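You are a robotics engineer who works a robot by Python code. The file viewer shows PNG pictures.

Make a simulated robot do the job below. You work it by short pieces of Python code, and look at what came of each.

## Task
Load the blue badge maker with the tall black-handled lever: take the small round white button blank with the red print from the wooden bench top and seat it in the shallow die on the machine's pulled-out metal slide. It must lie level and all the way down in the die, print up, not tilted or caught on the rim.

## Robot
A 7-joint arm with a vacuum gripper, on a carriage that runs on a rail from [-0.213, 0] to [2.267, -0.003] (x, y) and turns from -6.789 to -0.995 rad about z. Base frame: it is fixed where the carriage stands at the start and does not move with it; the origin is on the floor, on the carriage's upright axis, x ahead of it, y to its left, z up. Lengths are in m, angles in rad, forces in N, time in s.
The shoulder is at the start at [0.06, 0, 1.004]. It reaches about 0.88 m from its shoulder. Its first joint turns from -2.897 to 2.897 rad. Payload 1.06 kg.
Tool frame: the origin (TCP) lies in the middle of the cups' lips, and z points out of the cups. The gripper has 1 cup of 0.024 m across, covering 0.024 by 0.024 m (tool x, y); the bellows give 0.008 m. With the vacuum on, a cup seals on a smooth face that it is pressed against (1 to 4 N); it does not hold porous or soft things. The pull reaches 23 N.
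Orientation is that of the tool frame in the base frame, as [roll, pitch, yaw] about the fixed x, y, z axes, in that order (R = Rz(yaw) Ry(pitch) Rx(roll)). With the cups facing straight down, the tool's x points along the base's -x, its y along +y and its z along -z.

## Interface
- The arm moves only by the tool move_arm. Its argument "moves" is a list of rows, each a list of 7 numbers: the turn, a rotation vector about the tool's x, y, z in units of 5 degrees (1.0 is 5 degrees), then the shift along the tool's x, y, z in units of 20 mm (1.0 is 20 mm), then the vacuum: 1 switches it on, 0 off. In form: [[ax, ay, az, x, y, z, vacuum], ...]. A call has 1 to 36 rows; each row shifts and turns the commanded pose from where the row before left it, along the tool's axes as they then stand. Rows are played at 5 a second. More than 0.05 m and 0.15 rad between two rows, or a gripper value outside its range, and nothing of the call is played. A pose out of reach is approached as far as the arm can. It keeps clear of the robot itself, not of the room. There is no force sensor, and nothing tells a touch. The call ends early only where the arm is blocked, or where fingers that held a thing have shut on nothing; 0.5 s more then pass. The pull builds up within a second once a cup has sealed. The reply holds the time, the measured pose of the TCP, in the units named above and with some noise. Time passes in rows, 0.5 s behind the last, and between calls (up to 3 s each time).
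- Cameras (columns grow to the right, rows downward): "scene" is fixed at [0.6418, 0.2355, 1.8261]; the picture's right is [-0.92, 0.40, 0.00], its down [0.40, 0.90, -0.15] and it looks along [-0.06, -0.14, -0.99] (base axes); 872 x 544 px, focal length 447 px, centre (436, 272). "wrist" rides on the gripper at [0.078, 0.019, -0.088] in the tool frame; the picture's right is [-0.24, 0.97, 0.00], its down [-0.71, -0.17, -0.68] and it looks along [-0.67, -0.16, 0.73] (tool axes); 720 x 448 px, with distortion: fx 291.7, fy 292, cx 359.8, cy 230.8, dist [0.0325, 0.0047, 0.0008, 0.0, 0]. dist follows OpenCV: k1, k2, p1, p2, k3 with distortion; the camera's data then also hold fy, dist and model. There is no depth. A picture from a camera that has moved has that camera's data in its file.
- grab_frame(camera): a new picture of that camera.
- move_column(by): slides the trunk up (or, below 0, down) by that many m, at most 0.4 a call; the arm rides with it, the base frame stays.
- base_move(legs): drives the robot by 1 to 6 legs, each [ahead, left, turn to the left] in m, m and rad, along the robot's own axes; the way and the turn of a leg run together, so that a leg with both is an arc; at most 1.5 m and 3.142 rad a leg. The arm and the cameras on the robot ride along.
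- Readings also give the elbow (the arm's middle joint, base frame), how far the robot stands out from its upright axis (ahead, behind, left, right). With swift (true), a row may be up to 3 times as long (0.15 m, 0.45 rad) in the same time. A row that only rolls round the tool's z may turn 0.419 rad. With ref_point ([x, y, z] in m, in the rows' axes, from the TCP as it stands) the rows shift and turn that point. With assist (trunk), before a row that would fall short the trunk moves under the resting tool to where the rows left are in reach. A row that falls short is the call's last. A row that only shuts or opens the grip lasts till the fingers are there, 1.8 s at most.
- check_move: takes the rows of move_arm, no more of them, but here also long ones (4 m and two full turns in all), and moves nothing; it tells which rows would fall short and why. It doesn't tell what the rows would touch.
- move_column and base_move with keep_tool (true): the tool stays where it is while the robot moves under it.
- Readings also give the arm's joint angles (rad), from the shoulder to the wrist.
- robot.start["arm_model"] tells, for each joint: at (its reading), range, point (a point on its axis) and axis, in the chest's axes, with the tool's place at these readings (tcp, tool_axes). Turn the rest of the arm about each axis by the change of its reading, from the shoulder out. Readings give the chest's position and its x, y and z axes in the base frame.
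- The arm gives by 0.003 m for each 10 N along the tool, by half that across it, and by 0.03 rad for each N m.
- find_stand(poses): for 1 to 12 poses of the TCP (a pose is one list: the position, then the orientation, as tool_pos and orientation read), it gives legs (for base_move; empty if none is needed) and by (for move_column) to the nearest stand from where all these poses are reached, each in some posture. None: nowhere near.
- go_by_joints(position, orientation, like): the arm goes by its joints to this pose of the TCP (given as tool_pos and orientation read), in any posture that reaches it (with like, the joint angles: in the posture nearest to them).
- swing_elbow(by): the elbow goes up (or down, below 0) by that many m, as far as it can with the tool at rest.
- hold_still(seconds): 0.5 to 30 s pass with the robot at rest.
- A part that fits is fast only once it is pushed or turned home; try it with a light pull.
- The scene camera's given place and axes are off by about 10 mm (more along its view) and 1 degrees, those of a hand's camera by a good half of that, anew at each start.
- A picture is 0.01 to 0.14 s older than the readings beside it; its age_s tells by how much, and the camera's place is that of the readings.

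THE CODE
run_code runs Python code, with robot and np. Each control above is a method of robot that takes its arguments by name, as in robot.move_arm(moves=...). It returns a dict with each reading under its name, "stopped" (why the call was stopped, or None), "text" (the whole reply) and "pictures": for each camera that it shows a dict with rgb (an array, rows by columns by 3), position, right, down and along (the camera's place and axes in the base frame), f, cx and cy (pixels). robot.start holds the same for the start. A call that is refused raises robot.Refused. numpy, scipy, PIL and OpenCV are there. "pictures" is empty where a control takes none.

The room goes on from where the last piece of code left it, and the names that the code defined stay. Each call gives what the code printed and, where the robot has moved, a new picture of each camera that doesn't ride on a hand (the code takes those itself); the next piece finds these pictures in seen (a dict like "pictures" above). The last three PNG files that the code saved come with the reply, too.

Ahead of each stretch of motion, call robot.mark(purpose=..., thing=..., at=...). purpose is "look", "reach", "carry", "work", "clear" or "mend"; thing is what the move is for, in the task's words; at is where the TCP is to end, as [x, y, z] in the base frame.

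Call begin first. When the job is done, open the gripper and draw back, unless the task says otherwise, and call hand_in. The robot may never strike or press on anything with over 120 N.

Request:
begin()

```text
The code runs in /workdir/runs/start0.
time_s: 0.0
tool_pos: [0.4424, -0.114, 1.1381]
orientation: [-3.141, 0.002, 3.138]
joint angles: [0.429, 0.037, 0.143, 1.632, -0.005, 1.473, -0.283]
elbow: [0.11, -0.015, 1.3343]
trunk travel left (down, up): [-0.411, 0.179]
robot x, y, heading: [-0.0015, 0.002, 0.004]
stands out: [2.477, 0.424, 0.245, 0.218]
chest position: [0.0003, -0.0006, 1.0033]
chest axes: [[1.0, 0.0, 0.0], [0.0, 1.0, 0.0], [0.0, 0.0, 1.0]]
at 0 s; pictures: scene
```

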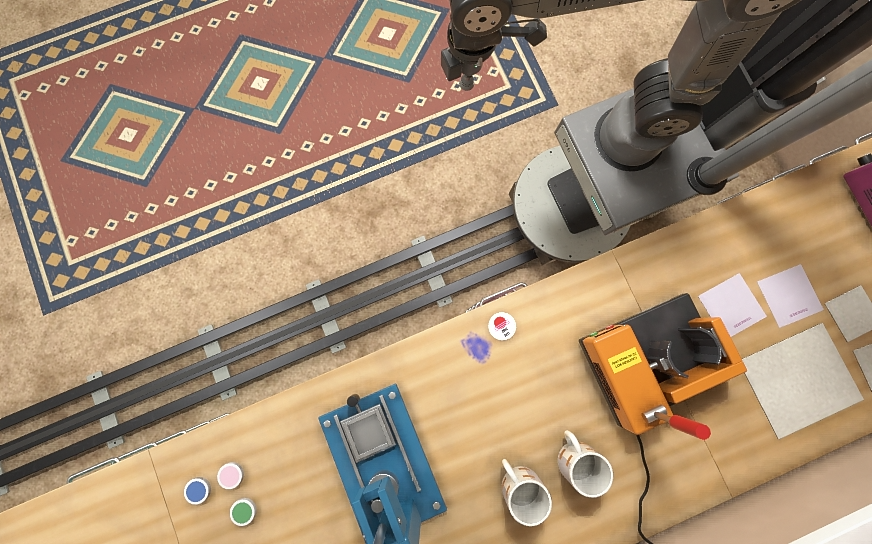

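```python
from PIL import Image
import cv2
print({k:(v if k!='pictures' else None) for k,v in robot.start.items()})
s=robot.start['pictures']['scene']
print({k:v for k,v in s.items() if k!='rgb'})
im=Image.fromarray(s['rgb'])
im.crop((290,360,490,544)).resize((1000,920),Image.BICUBIC).save('a.png')
im.crop((450,280,550,380)).resize((800,800),Image.BICUBIC).save('b.png')
w=robot.grab_frame(camera='wrist')
print(w['text'])
w=w['pictures']['wrist']
print({k:v for k,v in w.items() if k!='rgb'})
Image.fromarray(w['rgb']).save('c.png')
```

```text
{'stopped': None, 'text': 'time_s: 0.0\ntool_pos: [0.4424, -0.114, 1.1381]\norientation: [-3.141, 0.002, 3.138]\njoint angles: [0.429, 0.037, 0.143, 1.632, -0.005, 1.473, -0.283]\nelbow: [0.11, -0.015, 1.3343]\ntrunk travel left (down, up): [-0.411, 0.179]\nrobot x, y, heading: [-0.0015, 0.002, 0.004]\nstands out: [2.477, 0.424, 0.245, 0.218]\nchest position: [0.0003, -0.0006, 1.0033]\nchest axes: [[1.0, 0.0, 0.0], [0.0, 1.0, 0.0], [0.0, 0.0, 1.0]]', 'time_s': 0.0, 'tool_pos': [0.4424, -0.114, 1.1381], 'orientation': [-3.141, 0.002, 3.138], 'joint angles': [0.429, 0.037, 0.143, 1.632, -0.005, 1.473, -0.283], 'elbow': [0.11, -0.015, 1.3343], 'trunk travel left (down, up)': [-0.411, 0.179], 'robot x, y, heading': [-0.0015, 0.002, 0.004], 'stands out': [2.477, 0.424, 0.245, 0.218], 'chest position': [0.0003, -0.0006, 1.0033], 'chest axes': [[1.0, 0.0, 0.0], [0.0, 1.0, 0.0], [0.0, 0.0, 1.0]], 'pictures': None, 'arm_model': {'at': [0.42918, 0.0363, 0.14382, 1.63171, -0.00593, 1.47253, -0.28327], 'range': [[-2.86234, 2.86234], [-1.46608, 2.05949], [-2.56563, 2.56563], [0.03491, 2.56563], [-2.86234, 2.86234], [-2.00713, 2.00713], [-3.00197, 3.00197]], 'point': [[0.06, 0.0, -0.1637], [0.06, 0.0, 0.0], [0.0633, -0.0015, 0.0993], [0.1064, -0.0154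, 0.3298], [0.216, -0.0477, 0.3559], [0.4418, -0.1139, 0.333], [0.4419, -0.114, 0.263]], 'axis': [[0.0, 0.0, -1.0], [0.4162, 0.9093, 0.0], [0.033, -0.0151, 0.9993], [0.2816, 0.9595, 0.0052], [0.9552, -0.2798, -0.0967], [0.2811, 0.9597, -0.0007], [0.0011, -0.001, -1.0]], 'slides': [False, False, False, False, False, False, False], 'tcp': [0.4421, -0.1141, 0.135], 'tool_axes': [[-1.0, 0.0017, -0.0011], [0.0017, 1.0, -0.001], [0.0011, -0.001, -1.0]]}}
{'position': array([0.6418, 0.2355, 1.8261]), 'right': array([-0.9152,  0.4031,  0.    ]), 'down': array([ 0.3986,  0.9049, -0.1493]), 'along': array([-0.0602, -0.1367, -0.9888]), 'f': 447.1, 'cx': 436.0, 'cy': 272.0, 'age_s': 0.028}
taken
{'position': array([ 0.3644, -0.0949,  1.2255]), 'right': array([ 0.238 ,  0.9712, -0.001 ]), 'down': array([ 0.7064, -0.1723,  0.6865]), 'along': array([ 0.6665, -0.1641, -0.7271]), 'f': 291.7, 'cx': 359.8, 'cy': 230.8, 'fy': 292.0, 'dist': array([0.0325, 0.0047, 0.0008, 0.    , 0.    ]), 'model': 'radial', 'age_s': 0.036}
at 0 s; pictures: a.png, b.png, c.png
```

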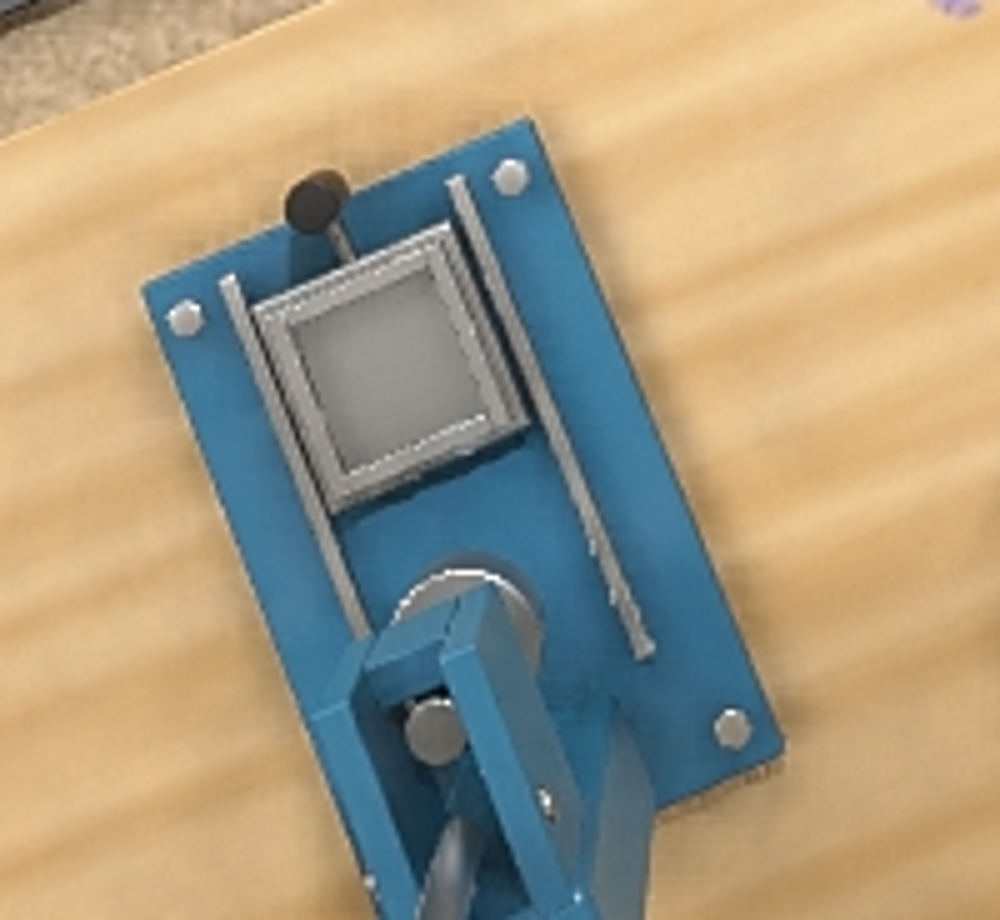

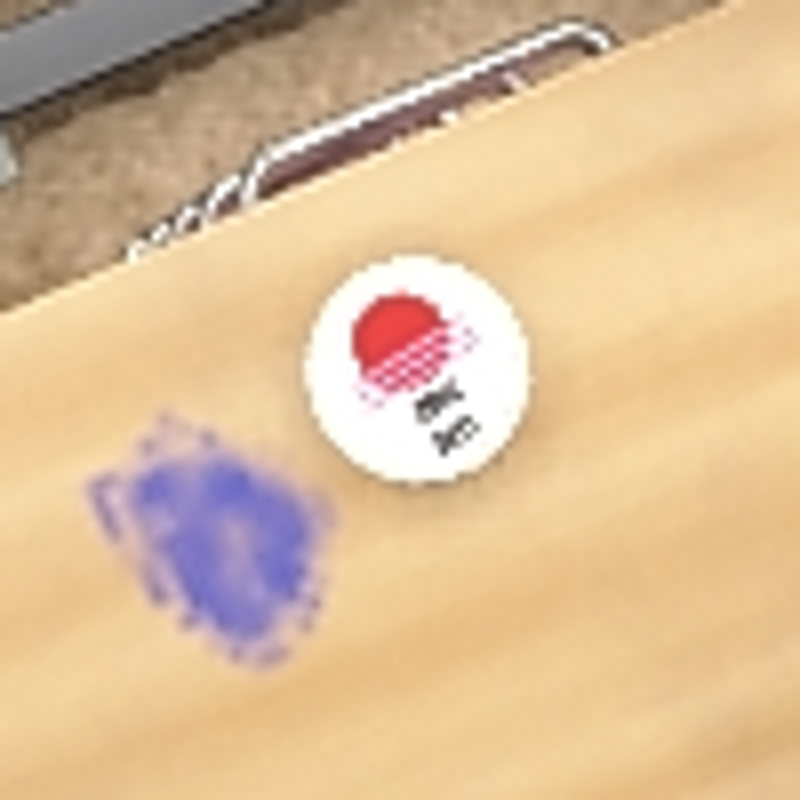

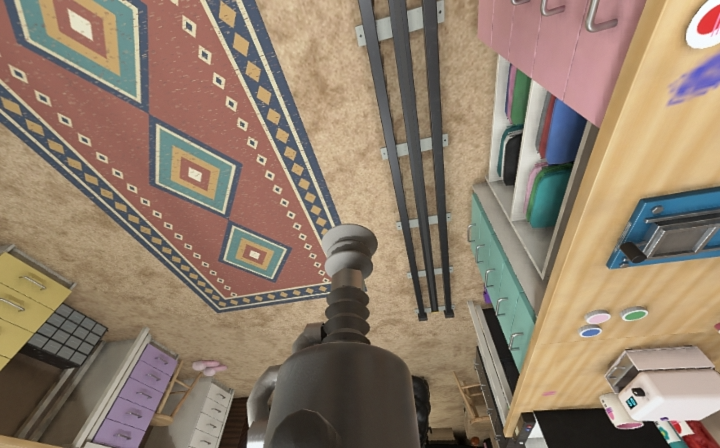

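```python
from scipy.spatial.transform import Rotation as Rot
def ray(c,u,v):
    if 'dist' in c:
        K=np.array([[c['f'],0,c['cx']],[0,c['fy'],c['cy']],[0,0,1]])
        x,y=cv2.undistortPoints(np.array([[[u,v]]],float),K,np.array(c['dist'],float))[0,0]
    else:
        x,y=(u-c['cx'])/c['f'],(v-c['cy'])/c['f']
    d=x*np.array(c['right'])+y*np.array(c['down'])+np.array(c['along'])
    return np.array(c['position']),d/np.linalg.norm(d)
def proj(c,P):
    P=np.atleast_2d(P)-np.array(c['position'])
    X=np.stack([P@c['right'],P@c['down'],P@c['along']],1)
    if 'dist' in c:
        K=np.array([[c['f'],0,c['cx']],[0,c['fy'],c['cy']],[0,0,1]])
        return cv2.projectPoints(X,np.zeros(3),np.zeros(3),K,np.array(c['dist'],float))[0][:,0]
    return X[:,:2]/X[:,2:]*c['f']+[c['cx'],c['cy']]
def onz(c,u,v,z):
    o,d=ray(c,u,v); return o+d*(z-o[2])/d[2]
def tri(*obs):
    A=np.zeros((3,3));b=np.zeros(3);rs=[]
    for c,u,v in obs:
        o,d=ray(c,u,v);M=np.eye(3)-np.outer(d,d);A+=M;b+=M@o;rs.append((o,M))
    p=np.linalg.solve(A,b)
    return p,[round(float(np.linalg.norm(M@(p-o))),4) for o,M in rs]
def crop(c,box,k,name):
    Image.fromarray(c['rgb']).crop(box).resize(((box[2]-box[0])*k,(box[3]-box[1])*k),Image.BICUBIC).save(name)
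np.set_printoptions(precision=4,suppress=True)
s0=s;w0=w
print(tri((s,242,513),(w,635,314.5)))
print(tri((s,229.5,475.5),(w,598,317.5)))
print(tri((s,196.5,491),(w,591,331)))
print('knob',tri((s,353.5,400.5),(w,628,248)))
print('corner',tri((s,318.5,418),(w,607,267)))
print('corner',tri((s,396,383.5),(w,640,199)))
print('sun',tri((s,500,322),(w,710,20)))
crop(w,(580,160,720,350),6,'a.png')
crop(w,(640,0,720,120),6,'b.png')
```

```text
(array([1.1552, 0.3994, 0.8311]), [0.0, 0.0])
(array([1.1529, 0.32  , 0.8319]), [0.0009, 0.0009])
(array([1.2264, 0.3222, 0.8308]), [0.0022, 0.0022])
knob (array([0.8539, 0.2789, 0.8564]), [0.0035, 0.0035])
corner (array([0.9411, 0.2841, 0.8316]), [0.0027, 0.0027])
corner (array([0.7629, 0.2834, 0.8293]), [0.0049, 0.0049])
sun (array([0.5057, 0.2523, 0.8357]), [0.0097, 0.0097])
at 0 s; pictures: a.png, b.png
```

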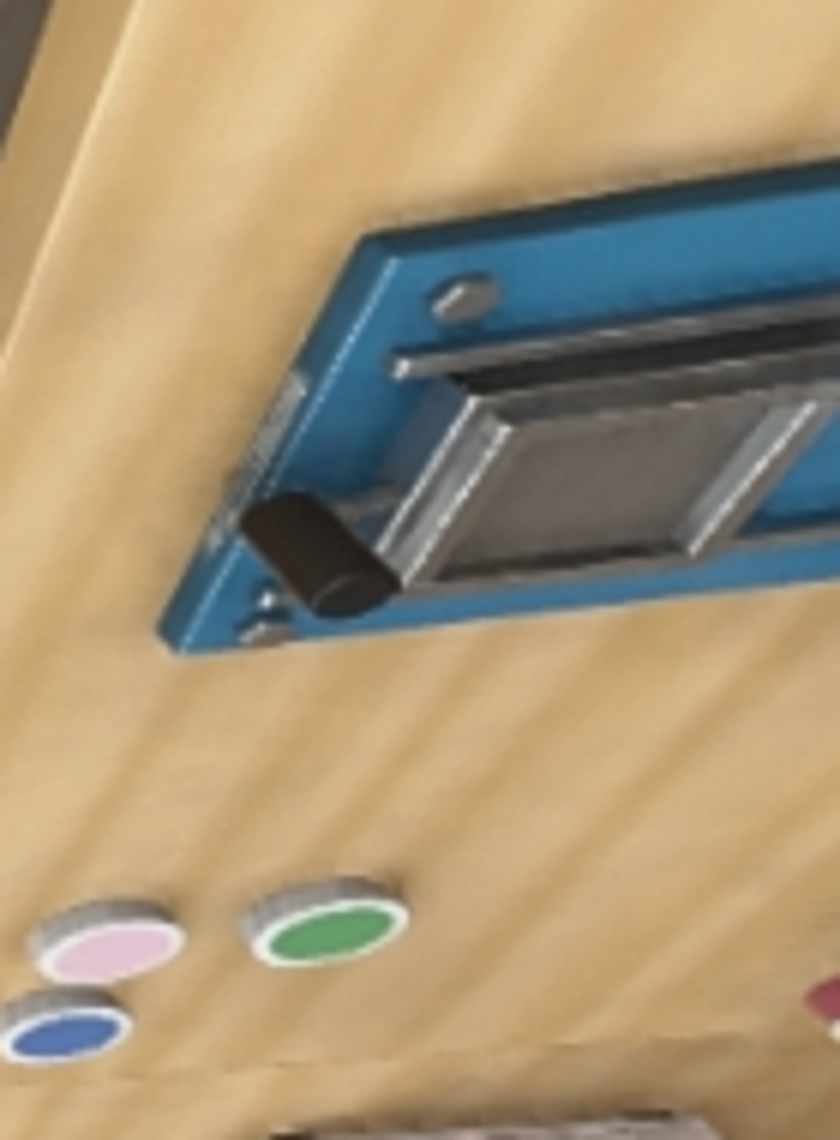

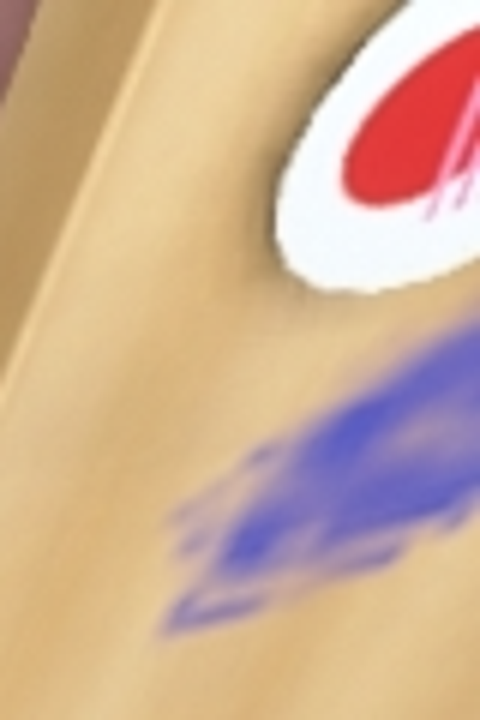

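```python
print('blank',onz(s,502.2-0.5,326.3-0.5,0.825), np.linalg.norm(onz(s,488,326,0.825)-onz(s,516.3,326,0.825)))
cs=[(290+290/5,360+322/5),(290+430/5,360+262/5),(290+490/5,360+418/5),(290+347/5,360+478/5)]
P=np.array([onz(s,u-.5,v-.5,0.855) for u,v in cs]);print(P,P.mean(0))
print([np.linalg.norm(P[i]-P[(i+1)%4]) for i in range(4)])
for z in (0.9,1.0,1.05): print(z,onz(s,290+480/5,360+590/5,z),onz(s,290+460/5,360+570/5,z))
for yaw in (np.pi,np.pi/2,-np.pi/2,-2.2):
    print(yaw,robot.find_stand(poses=[[0.505,0.265,0.825,np.pi,0,yaw],[0.85,0.35,0.845,np.pi,0,yaw],[0.85,0.35,0.93,np.pi,0,yaw]]))
```

```text
blank [0.4959 0.2667 0.825 ] 0.06293897117715948
[[0.8813 0.3205 0.855 ]
 [0.8184 0.3217 0.855 ]
 [0.8197 0.3895 0.855 ]
 [0.8831 0.3875 0.855 ]] [0.8506 0.3548 0.855 ]
[np.float64(0.06286763746193882), np.float64(0.06782678228569797), np.float64(0.06339382609815242), np.float64(0.06709137876867566)]
0.9 [0.8395 0.4414 0.9   ] [0.8438 0.4314 0.9   ]
1.0 [0.8182 0.4192 1.    ] [0.822  0.4103 1.    ]
1.05 [0.8075 0.4081 1.05  ] [0.8111 0.3997 1.05  ]
3.141592653589793 {'stopped': None, 'text': 'legs: [[0.3762, -0.0005, 0.0]]\nby: 0.1', 'legs': [[0.3762, -0.0005, 0.0]], 'by': 0.1, 'pictures': {}}
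1.5707963267948966 {'stopped': None, 'text': 'legs: [[0.3762, -0.0005, 0.0]]\nby: 0.1', 'legs': [[0.3762, -0.0005, 0.0]], 'by': 0.1, 'pictures': {}}
-1.5707963267948966 {'stopped': None, 'text': 'legs: [[0.3762, -0.0005, 0.0]]\nby: 0.0', 'legs': [[0.3762, -0.0005, 0.0]], 'by': 0.0, 'pictures': {}}
-2.2 {'stopped': None, 'text': 'legs: [[0.3762, -0.0005, 0.0]]\nby: 0.1', 'legs': [[0.3762, -0.0005, 0.0]], 'by': 0.1, 'pictures': {}}
at 0 s; pictures: scene
```

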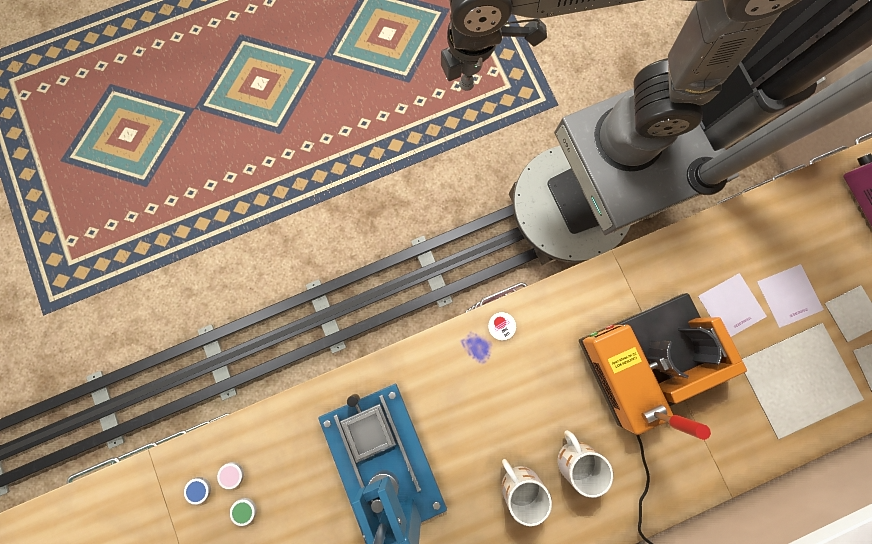

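```python
def onx(c,u,v,x):
    o,d=ray(c,u,v); return o+d*(x-o[0])/d[0]
for nm,(u,v) in dict(updie_front=(440,577),head_front_low=(415,612),head_front_top=(396,682),ram=(435,730),lever=(440,900),knobtop=(310,210)).items():
    print(nm,onx(s,290+u/5-.5,360+v/5-.5,0.852))
crop(s,(410,0,570,110),6,'a.png')
```

```text
updie_front [0.852  0.4289 0.9024]
head_front_low [0.852  0.4244 0.9597]
head_front_top [0.852  0.4295 1.0195]
ram [0.852  0.4554 0.9949]
lever [0.852  0.4837 1.0657]
knobtop [0.852  0.2808 0.8755]
at 0 s; pictures: a.png
```

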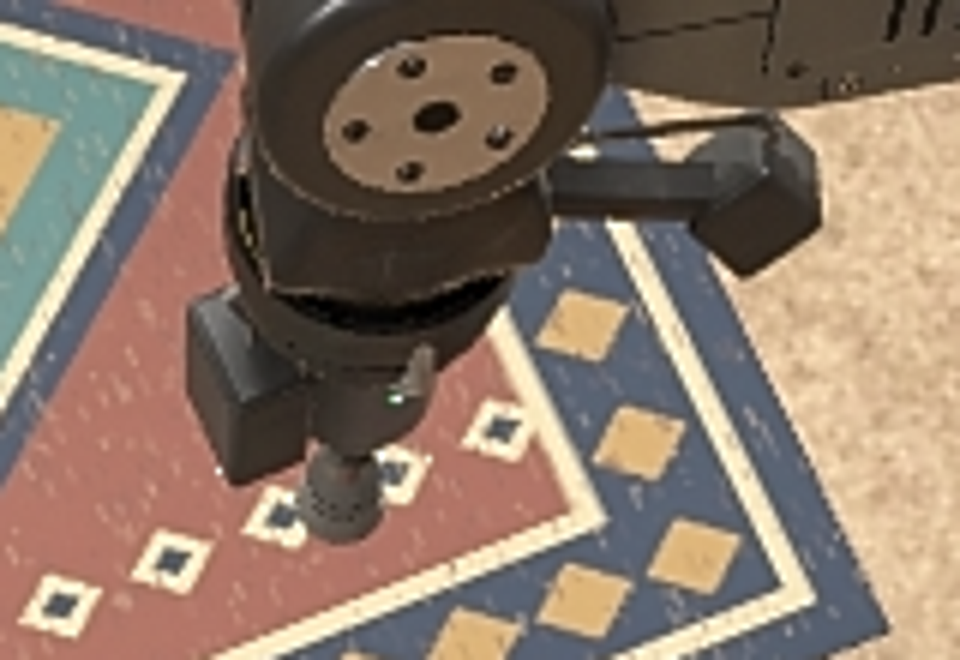

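```python
c0=np.array([0.4421,-0.1145,1.3363]);ax=np.array([0.2811,0.9597,0])
for t in (0,0.03,0.04,0.05,0.06): print(t,proj(s,c0+t*ax))
print(proj(s,[0.4424,-0.114,1.1381]),proj(s,w['position']),proj(w,[0.4424,-0.114,1.1381]))
def Rof(o): return Rot.from_euler('xyz',o)
RD=Rof([np.pi,0,np.pi])
def rows_path(p0,R0,pts,Rs,vac):
    rows=[];p=np.array(p0,float);R=R0
    for q,Rq in zip(pts,Rs):
        d=R.inv().apply(np.array(q)-p); rv=(R.inv()*Rq).as_rotvec()
        rows.append([*map(float,rv/np.radians(5)),*map(float,d/0.02),vac]);p=np.array(q);R=Rq
    return rows
def ease(n):
    t=np.arange(1,n+1)/n
    return 0.5*t+0.5*(0.5-0.5*np.cos(np.pi*t))
def bez(ctrl,n):
    ctrl=np.array(ctrl,float);T=np.linspace(0,1,400)
    from math import comb
    m=len(ctrl)-1
    C=sum(comb(m,i)*(T**i*(1-T)**(m-i))[:,None]*ctrl[i] for i in range(m+1))
    L=np.r_[0,np.cumsum(np.linalg.norm(np.diff(C,axis=0),axis=1))]
    e=ease(n)*L[-1]
    return np.stack([np.interp(e,L,C[:,k]) for k in range(3)],1)
def slerp(R0,R1,n):
    rv=(R0.inv()*R1).as_rotvec()
    return [R0*Rot.from_rotvec(rv*t) for t in ease(n)]
p0=np.array(robot.start['tool_pos']);R0=Rof(robot.start['orientation'])
pts=bez([p0,[0.49,0.22,1.10],[0.498,0.262,0.94]],14)
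rows=rows_path(p0,R0,pts,slerp(R0,RD,14),0)
print(np.linalg.norm(np.array(rows)[:,3:6],axis=1)*.02)
print(robot.check_move(moves=rows+[[0,0,0,0,0,6,0]])['text'])
```

```text
0 [[470.2447   6.4681]]
0.03 [[473.7471  28.6479]]
0.04 [[474.9274  36.1226]]
0.05 [[476.1143  43.6385]]
0.06 [[477.3077  51.196 ]]
[[461.1362  94.9754]] [[518.2912  53.8966]] [[360.0494 226.8386]]
[0.019  0.0246 0.0297 0.0341 0.0377 0.0401 0.0414 0.0414 0.0401 0.0377
 0.0341 0.0297 0.0246 0.019 ]
every row is in reach
at 0 s; pictures: scene
```

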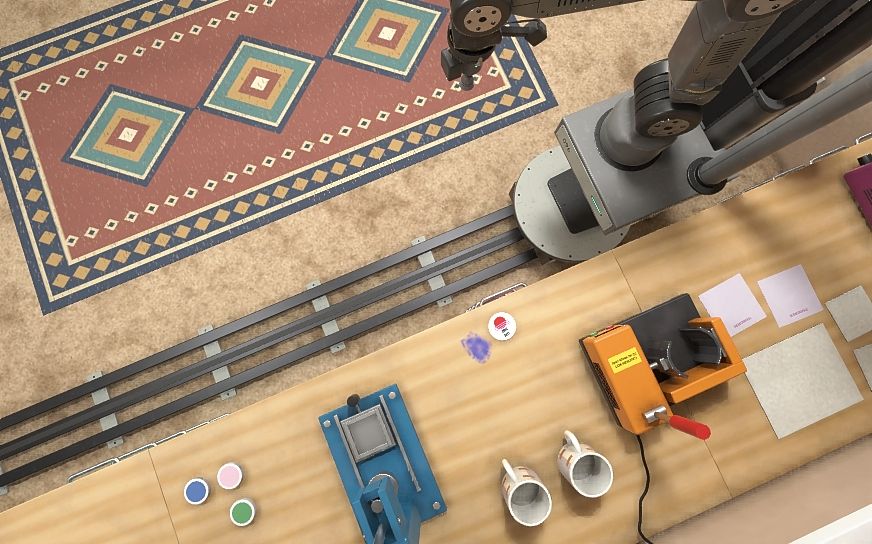

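```python
frames=[]
def snap(name=None,n=1):
    gs=[robot.grab_frame(camera='wrist') for _ in range(n)]
    cs=[g['pictures']['wrist'] for g in gs]
    c=dict(cs[0])
    if n>1:
        c['rgb']=np.mean([x['rgb'].astype(float) for x in cs],0).round().astype(np.uint8)
        for k in ('position','right','down','along'): c[k]=np.mean([x[k] for x in cs],0)
        c['psd']=np.std([x['position'] for x in cs],0);c['asd']=np.std([x['along'] for x in cs],0)
    frames.append(c)
    if name: Image.fromarray(c['rgb']).resize((1440,896),Image.BICUBIC).save(name)
    return c
w0=snap(None,6);print(w0['psd'],w0['asd'])
tgt=[0.505,0.275,0.95]
robot.mark(purpose='reach',thing='button blank',at=[0.505,0.275,0.825])
pts=bez([p0,[0.495,0.23,1.10],tgt],14)
r=robot.move_arm(moves=rows_path(p0,R0,pts,slerp(R0,RD,14),0))
print(r['text']);cmd=np.array(tgt);r1=r
w1=snap('a.png',6);print(w1['position'],w1['psd'],w1['asd'])
```

```text
[0. 0. 0.] [0. 0. 0.]
time_s: 3.3
tool_pos: [0.5033, 0.2733, 0.9511]
orientation: [-3.141, 0.002, 3.138]
joint angles: [-0.246, 0.546, 0.424, 1.534, -0.243, 1.114, 0.724]
elbow: [0.2512, 0.0646, 1.2704]
joints allow a turn about the tool's z of: [2.618, -4.189]
trunk travel left (down, up): [-0.411, 0.179]
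robot x, y, heading: [-0.0015, 0.002, 0.004]
stands out: [2.477, 0.424, 0.328, 0.218]
chest position: [0.0002, -0.0006, 1.0033]
chest axes: [[1.0, 0.0, 0.0001], [0.0, 1.0, 0.0], [-0.0001, 0.0, 1.0]]
[0.4251 0.2936 1.0373] [0. 0. 0.] [0. 0. 0.]
at 3 s; pictures: scene, a.png
```

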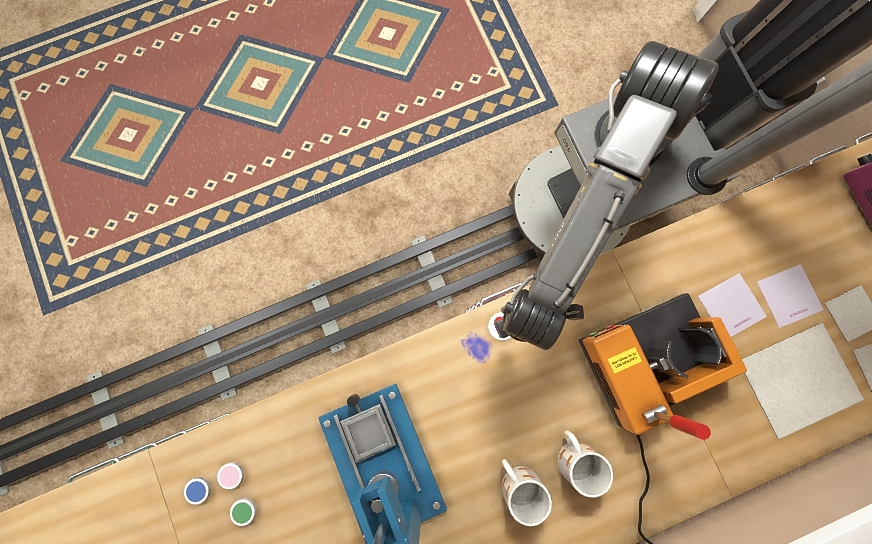

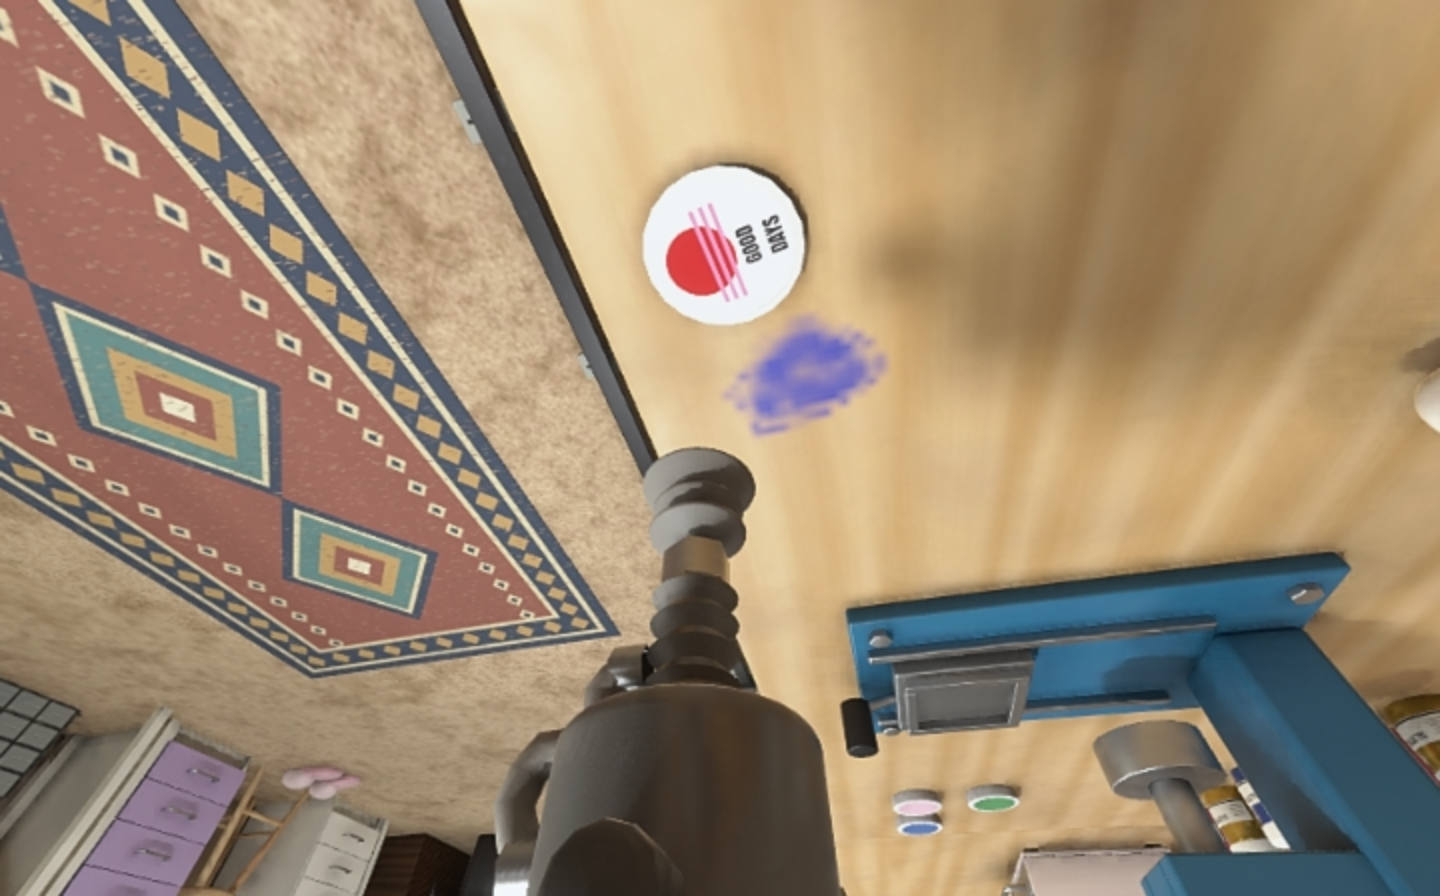

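```python
crop(w1,(300,210,400,350),8,'a.png')
crop(w0,(300,210,400,350),8,'b.png')
crop(w1,(410,290,550,390),9,'c.png')
print(np.abs(robot.grab_frame(camera='wrist')['pictures']['wrist']['rgb'].astype(int)-w1['rgb']).mean())
```

```text
6.381901041666667
at 3 s; pictures: a.png, b.png, c.png
```

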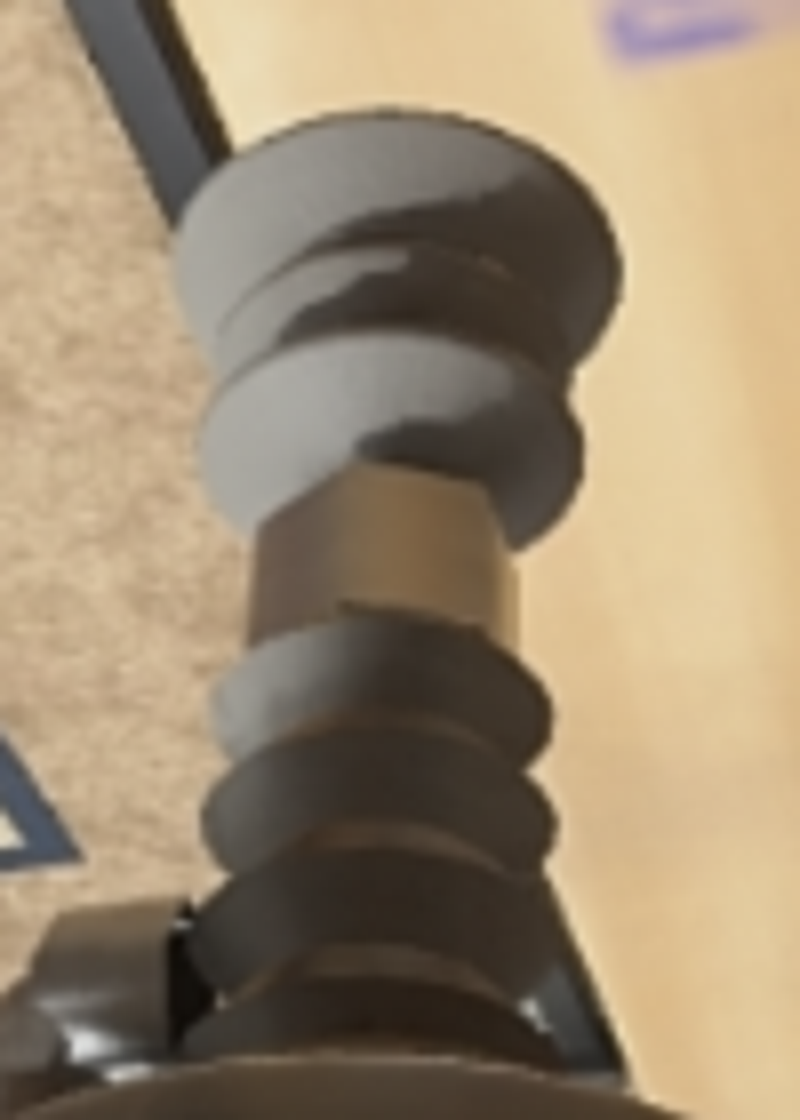

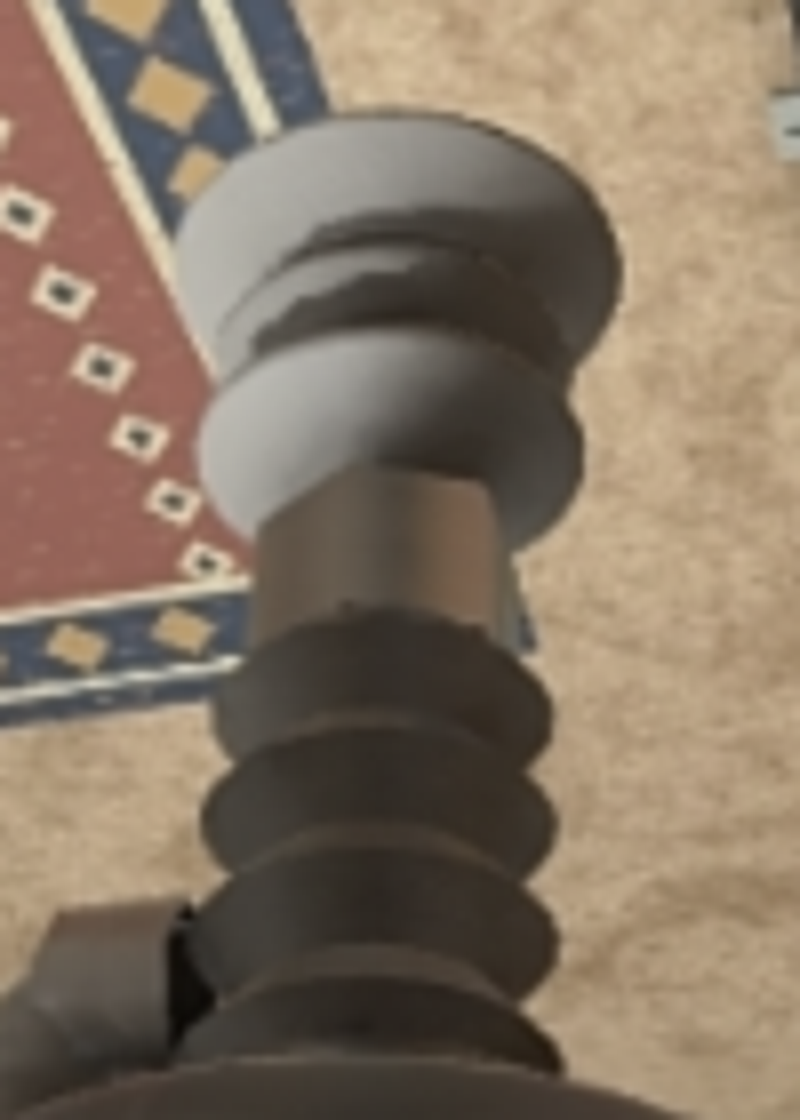

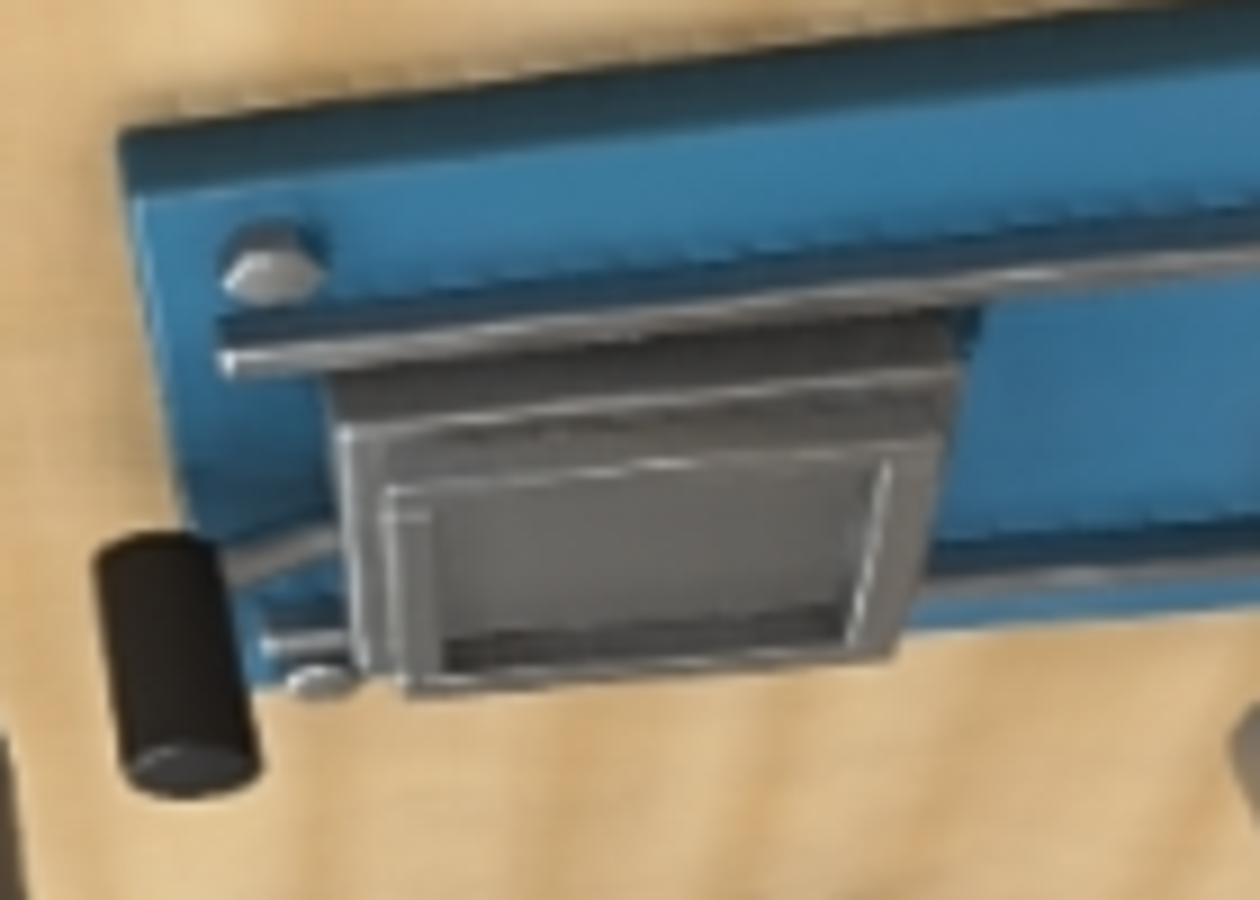

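```python
from scipy.optimize import least_squares
from scipy.ndimage import map_coordinates, gaussian_filter
def Rc(c): 
    M=np.stack([c['right'],c['down'],c['along']],1);U,_,V=np.linalg.svd(M);return U@V
w0['tool']=(np.array(robot.start['tool_pos']),Rof(robot.start['orientation']))
w1['tool']=(np.array(r1['tool_pos']),Rof(r1['orientation']))
for c in (w0,w1):
    p,R=c['tool'];print(R.inv().apply(c['position']-p),'\n',R.inv().as_matrix()@Rc(c))
def ortho(c,z,x0,x1,y0,y1,res):
    xs=np.arange(x0,x1,res);ys=np.arange(y1,y0,-res);X,Y=np.meshgrid(xs,ys)
    P=np.stack([X.ravel(),Y.ravel(),np.full(X.size,z)],1)
    uv=fproj(c,P).reshape(*X.shape,2).astype(np.float32)
    return cv2.remap(c['rgb'],uv[...,0],uv[...,1],cv2.INTER_CUBIC),uv
def fproj(c,P):
    X=(np.atleast_2d(P)-c['position'])@Rc(c)
    z=np.maximum(X[:,2],1e-3);x=X[:,0]/z;y=X[:,1]/z
    if 'dist' in c:
        k1,k2,p1,p2,k3=c['dist'];r2=x*x+y*y;k=1+k1*r2+k2*r2**2
        x,y=x*k+2*p1*x*y+p2*(r2+2*x*x),y*k+p1*(r2+2*y*y)+2*p2*x*y
    return np.stack([x*c['f']+c['cx'],y*c.get('fy',c['f'])+c['cy']],1)
ims=[ortho(c,0.005,0.3,2.6,-1.6,-0.2,0.004)[0] for c in (w0,w1,s0)]
Image.fromarray(np.vstack(ims)).save('a.png')
ims=[ortho(c,0.82,0.4,1.3,0.18,0.5,0.001)[0] for c in (w0,w1,s0)]
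Image.fromarray(np.vstack(ims)).save('b.png')
```

```text
[ 0.0779  0.0188 -0.0876] 
 [[-0.2345 -0.7084 -0.6657]
 [ 0.9721 -0.1702 -0.1613]
 [ 0.0009 -0.685   0.7286]]
[ 0.0781  0.02   -0.0864] 
 [[-0.2351 -0.7078 -0.6661]
 [ 0.972  -0.1693 -0.1631]
 [ 0.0027 -0.6858  0.7278]]
at 3 s; pictures: a.png, b.png
```

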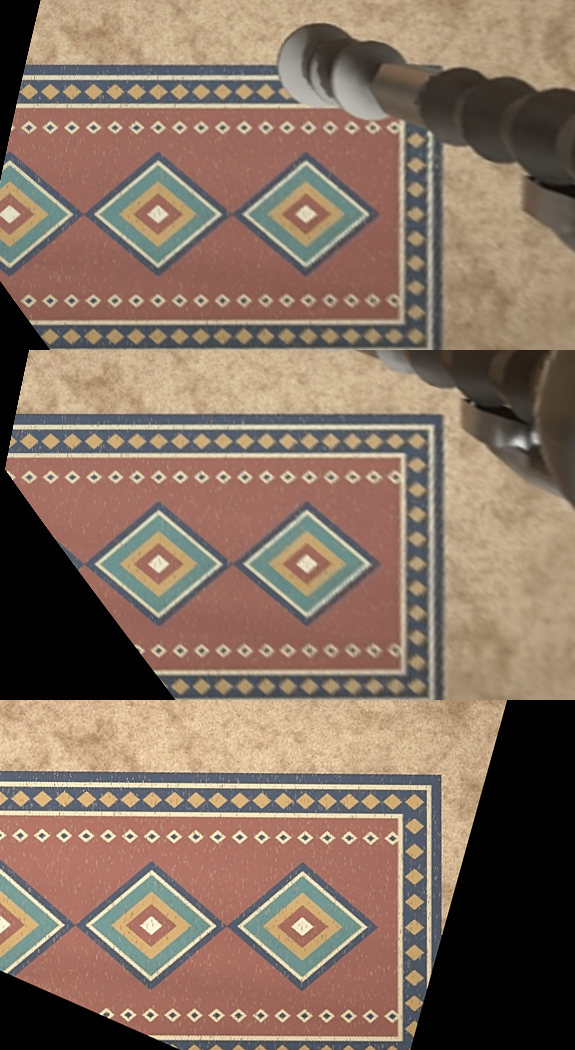

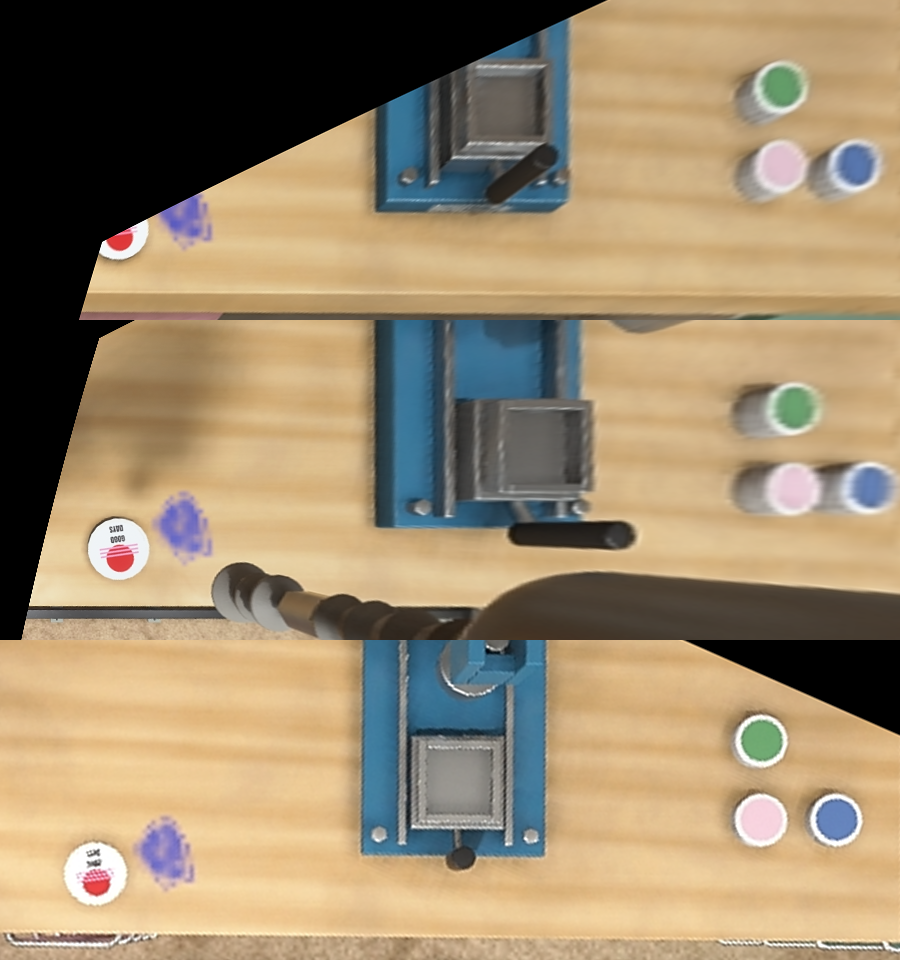

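```python
g=robot.grab_frame(camera='wrist');print({k:v for k,v in g.items() if k!='pictures'})
w1b=snap(None,6)
print(w1b['position'],w1['position'],w1b['along'],w1['along'],w1b['right'],w1['right'])
print(w1b['rgb'].mean(),w1['rgb'].mean())
d=w1b['rgb'].astype(float)-w1['rgb']*w1b['rgb'].mean()/w1['rgb'].mean()
Image.fromarray(np.clip(128+4*d,0,255).astype(np.uint8)).save('a.png')
print(repr(w1b['position'].tolist()),w1b['along'].tolist())
am=robot.start['arm_model']
def fk(q,chest):
    p=np.array(am['tcp']);R=np.array(am['tool_axes']).T
    for i in range(6,-1,-1):
        a=np.array(am['axis'][i]);a/=np.linalg.norm(a)
        M=Rot.from_rotvec(a*(q[i]-am['at'][i])).as_matrix();o=np.array(am['point'][i])
        p=o+M@(p-o);R=M@R
    return p+chest,Rot.from_matrix(R).as_euler('xyz')
print(fk(r1['joint angles'],r1['chest position']),fk(robot.start['joint angles'],robot.start['chest position']))
```

```text
{'stopped': None, 'text': 'taken', 'taken': ''}
[0.4251 0.2936 1.0373] [0.4251 0.2936 1.0373] [ 0.667  -0.1659 -0.7263] [ 0.667  -0.1659 -0.7263] [ 0.2386  0.9712 -0.0028] [ 0.2386  0.9712 -0.0028]
131.71672660383598 135.8022869130291
[0.4251, 0.2936, 1.0373] [0.6669999999999999, -0.16589999999999996, -0.7263000000000001]
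(array([0.5035, 0.2726, 0.9497]), array([-3.1395,  0.0011,  3.1406])) (array([ 0.4423, -0.1148,  1.1379]), array([ 3.1412, -0.    ,  3.1389]))
at 3 s; pictures: a.png
```

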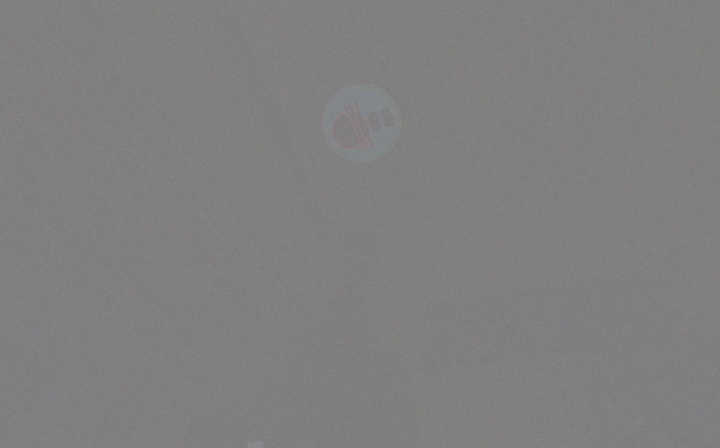

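```python
frames=[w0,w1]
gm=np.zeros((448,720),np.uint8)
cv2.fillPoly(gm,[np.array([[316,218],[384,218],[384,335],[420,355],[428,448],[240,448],[242,375],[285,335],[316,315]])],1)
def matches(a,b,z,box,res,half=14,srch=8,thr=0.85,n=300,mask=gm):
    A,ua=ortho(a,z,*box,res);B,ub=ortho(b,z,*box,res)
    def val(u,c):
        m=np.ones(c['rgb'].shape[:2],np.uint8)
        if 'dist' in c: m=m*(1-c.get('mask',mask))
        return cv2.remap(m,u[...,0],u[...,1],cv2.INTER_NEAREST)
    ok=cv2.erode(val(ua,a)&val(ub,b),np.ones((2*(half+srch//2)+1,)*2,np.uint8),borderValue=0)
    ga=cv2.cvtColor(A,cv2.COLOR_RGB2GRAY)
    pts=cv2.goodFeaturesToTrack(ga,n,0.03,8,mask=ok,blockSize=7)
    out=[]
    if pts is None: return np.zeros((0,4))
    for x,y in pts[:,0].astype(int):
        h=half+srch
        if min(x,y)<h or x+h>=A.shape[1] or y+h>=A.shape[0]: continue
        m=cv2.matchTemplate(B[y-h:y+h+1,x-h:x+h+1],A[y-half:y+half+1,x-half:x+half+1],cv2.TM_CCOEFF_NORMED)
        j,i=np.unravel_index(m.argmax(),m.shape)
        if m.max()<thr or min(i,j)==0 or max(i,j)==2*srch: continue
        dx=0.5*(m[j,i-1]-m[j,i+1])/(m[j,i-1]-2*m[j,i]+m[j,i+1]);dy=0.5*(m[j-1,i]-m[j+1,i])/(m[j-1,i]-2*m[j,i]+m[j+1,i])
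        X,Y=x+i-srch+dx,y+j-srch+dy
        out.append([*ua[y,x],*[map_coordinates(ub[...,k],[[Y],[X]],order=1)[0] for k in (0,1)]])
    return np.array(out)
mf=matches(w0,w1,0.005,(0.3,2.6,-1.7,-0.2),0.004);print(len(mf))
mb=matches(w0,w1,0.82,(0.45,0.7,0.2,0.35),0.001,half=8,srch=8,thr=0.8);print(len(mb))
def edge_pts(img,P,N,w=3.0,sign=0):
    out=[];t=np.arange(-w,w+.01,0.1)
    for p,n in zip(P,N):
        q=p+t[:,None]*n
        v=np.stack([map_coordinates(img[...,k].astype(float),[q[:,1],q[:,0]],order=1) for k in range(img.shape[2])],1)
        g=np.gradient(gaussian_filter(v,(5,0),mode='nearest'),axis=0)
        g=np.linalg.norm(g,axis=1) if sign==0 else sign*g.sum(1)
        i=g.argmax();out.append([*q[i],g[i]*10])
    return np.array(out)
th=np.radians(np.arange(160,381,5))
E=np.stack([349.3+28.2*np.cos(th),243.5+20.6*np.sin(th)],1);N=np.stack([np.cos(th)/28.2,np.sin(th)/20.6],1);N/=np.linalg.norm(N,axis=1)[:,None]
lip=edge_pts(w1['rgb'],E,N,2);lip0=edge_pts(w0['rgb'],E,N,2)
print(cv2.fitEllipse(lip[:,:2].astype(np.float32)),cv2.fitEllipse(lip0[:,:2].astype(np.float32)))
# nominal mount
tc=np.array([0.078,0.0192,-0.0877])
Rtc=Rot.from_matrix([c['tool'][1].inv().as_matrix()@Rc(c) for c in (w0,w1)]).mean().as_matrix()
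def toolof(c):
    R=Rc(c)@Rtc.T;return c['position']-R@tc,R
def corr(c,x):
    R=Rc(c)@Rot.from_rotvec(x[:3]).as_matrix();d=dict(c)
    d['position']=c['position']+Rc(c)@x[3:6];d['right'],d['down'],d['along']=R.T;return d
def rays(c,uv):
    uv=np.atleast_2d(np.array(uv,float))[:,:2]
    K=np.array([[c['f'],0,c['cx']],[0,c.get('fy',c['f']),c['cy']],[0,0,1]])
    xy=cv2.undistortPoints(np.ascontiguousarray(uv[:,None]),K,np.array(c.get('dist',np.zeros(5)),float))[:,0]
    d=np.c_[xy,np.ones(len(xy))]@Rc(c).T;return d/np.linalg.norm(d,axis=1)[:,None]
def onZ(c,uv,z):
    d=rays(c,uv);return c['position']+d*((z-c['position'][2])/d[:,2])[:,None]
def intool(c,x,uv,z=0):
    p,R=toolof(c);k=corr(c,x);d=rays(k,uv)@R;o=(k['position']-p)@R
    return o+d*((z-o[2])/d[:,2])[:,None]
def res(x):
    a,b=corr(w0,x),corr(w1,x)
    r=[(fproj(b,onZ(a,mf[:,:2],x[6]))-mf[:,2:]).ravel()/0.3,(fproj(b,onZ(a,mb[:,:2],x[7]))-mb[:,2:]).ravel()/0.5]
    r.append((np.linalg.norm(intool(w1,x,np.r_[lip,lip0])[:,:2],axis=1)-0.012)/0.0002)
    r+=[x[:3]/0.01,x[3:6]/0.006,[(x[6]-0.005)/0.004]]
    return np.concatenate(r)
f=least_squares(res,[0,0,0,0,0,0,0.005,0.82],loss='soft_l1',x_scale=0.01);X=f.x
print(X,np.sqrt(np.diag(np.linalg.inv(f.jac.T@f.jac))),np.median(np.abs(f.fun)))
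def blank_edge(c,ctr,rad,z,x,w=4):
    th=np.radians(np.arange(0,360,4));k=corr(c,x)
    u=np.stack([np.cos(th),np.sin(th),0*th],1);P=fproj(k,np.r_[ctr,z]+rad*u);T=np.roll(P,-1,0)-np.roll(P,1,0);N=np.c_[T[:,1],-T[:,0]];N/=np.linalg.norm(N,axis=1)[:,None]
    N*=np.sign(((P-P.mean(0))*N).sum(1))[:,None]
    return edge_pts(c['rgb'][...,2:],P,N,w,-1)
ctr=onZ(corr(w1,X),[[361.5,121]],X[7]+.005)[0,:2]
be1=blank_edge(w1,ctr,0.030,X[7]+.005,X,6)
def circ(P):
    f=least_squares(lambda y:np.linalg.norm(P[:,:2]-y[:2],axis=1)-y[2],[*P[:,:2].mean(0),0.03],loss='soft_l1',f_scale=0.0002);return f.x,f.fun.std()
for dz in (0,0.004,0.008): print(X[7]+dz,circ(onZ(corr(w1,X),be1,X[7]+dz)))
print(toolof(w1)[0],toolof(w0)[0])
crop(w1,(310,70,420,175),9,'a.png')
```

```text
183
14
((349.10211181640625, 243.24632263183594), (40.493656158447266, 56.309715270996094), 92.42125701904297) ((348.899658203125, 243.78054809570312), (41.48021697998047, 56.55915069580078), 89.40504455566406)
[-0.0023  0.0025  0.005   0.0041 -0.0076 -0.0053 -0.0039  0.817 ] [0.0006 0.0008 0.0003 0.0001 0.0001 0.0004 0.0007 0.0005] 0.32360211984458453
0.8170427356327487 (array([0.5117, 0.2781, 0.0309]), np.float64(0.0001424324529557731))
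0.8210427356327487 (array([0.51  , 0.2785, 0.0304]), np.float64(0.0001398249487547403))
0.8250427356327487 (array([0.5083, 0.2789, 0.0298]), np.float64(0.00013721765368638985))
[0.5032 0.274  0.9498] [ 0.4425 -0.1143  1.1379]
at 3 s; pictures: a.png
```

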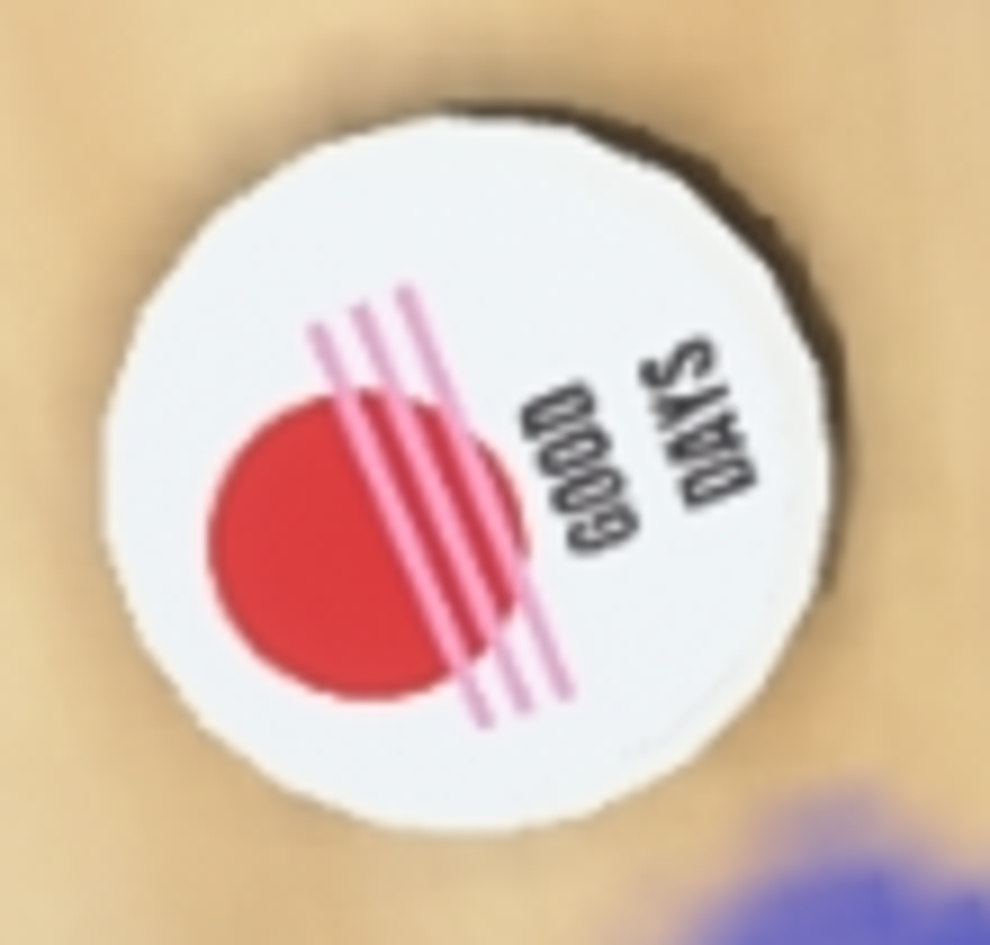

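```python
def line(c,tgt,n,vac,level=False):
    p,R=toolof(c);R=Rot.from_matrix(R)
    return rows_path(p,R,bez([p,tgt],n),slerp(R,RD if level else R,n),vac)
robot.mark(purpose='reach',thing='button blank',at=[0.5095,0.2786,0.821])
r2=robot.move_arm(moves=line(w1,[0.5095,0.2786,0.853],5,0));print(r2['text'])
w2=snap('a.png',6);w2['tool']=(np.array(r2['tool_pos']),Rof(r2['orientation']))
print(toolof(w2)[0],Rot.from_matrix(toolof(w2)[1]).as_euler('xyz'))
```

```text
time_s: 4.7
tool_pos: [0.5097, 0.2779, 0.855]
orientation: [-3.141, 0.0, 3.138]
joint angles: [-0.267, 0.707, 0.401, 1.576, -0.325, 0.925, 0.78]
elbow: [0.2879, 0.0806, 1.2364]
joints allow a turn about the tool's z of: [3.142, -4.189]
trunk travel left (down, up): [-0.411, 0.179]
robot x, y, heading: [-0.0015, 0.002, 0.004]
stands out: [2.477, 0.424, 0.336, 0.219]
chest position: [0.0002, -0.0007, 1.0034]
chest axes: [[1.0, 0.0, 0.0001], [0.0, 1.0, 0.0001], [-0.0001, -0.0001, 1.0]]
[0.5096 0.2786 0.8537] [-3.1385 -0.0006  3.1395]
at 5 s; pictures: scene, a.png
```

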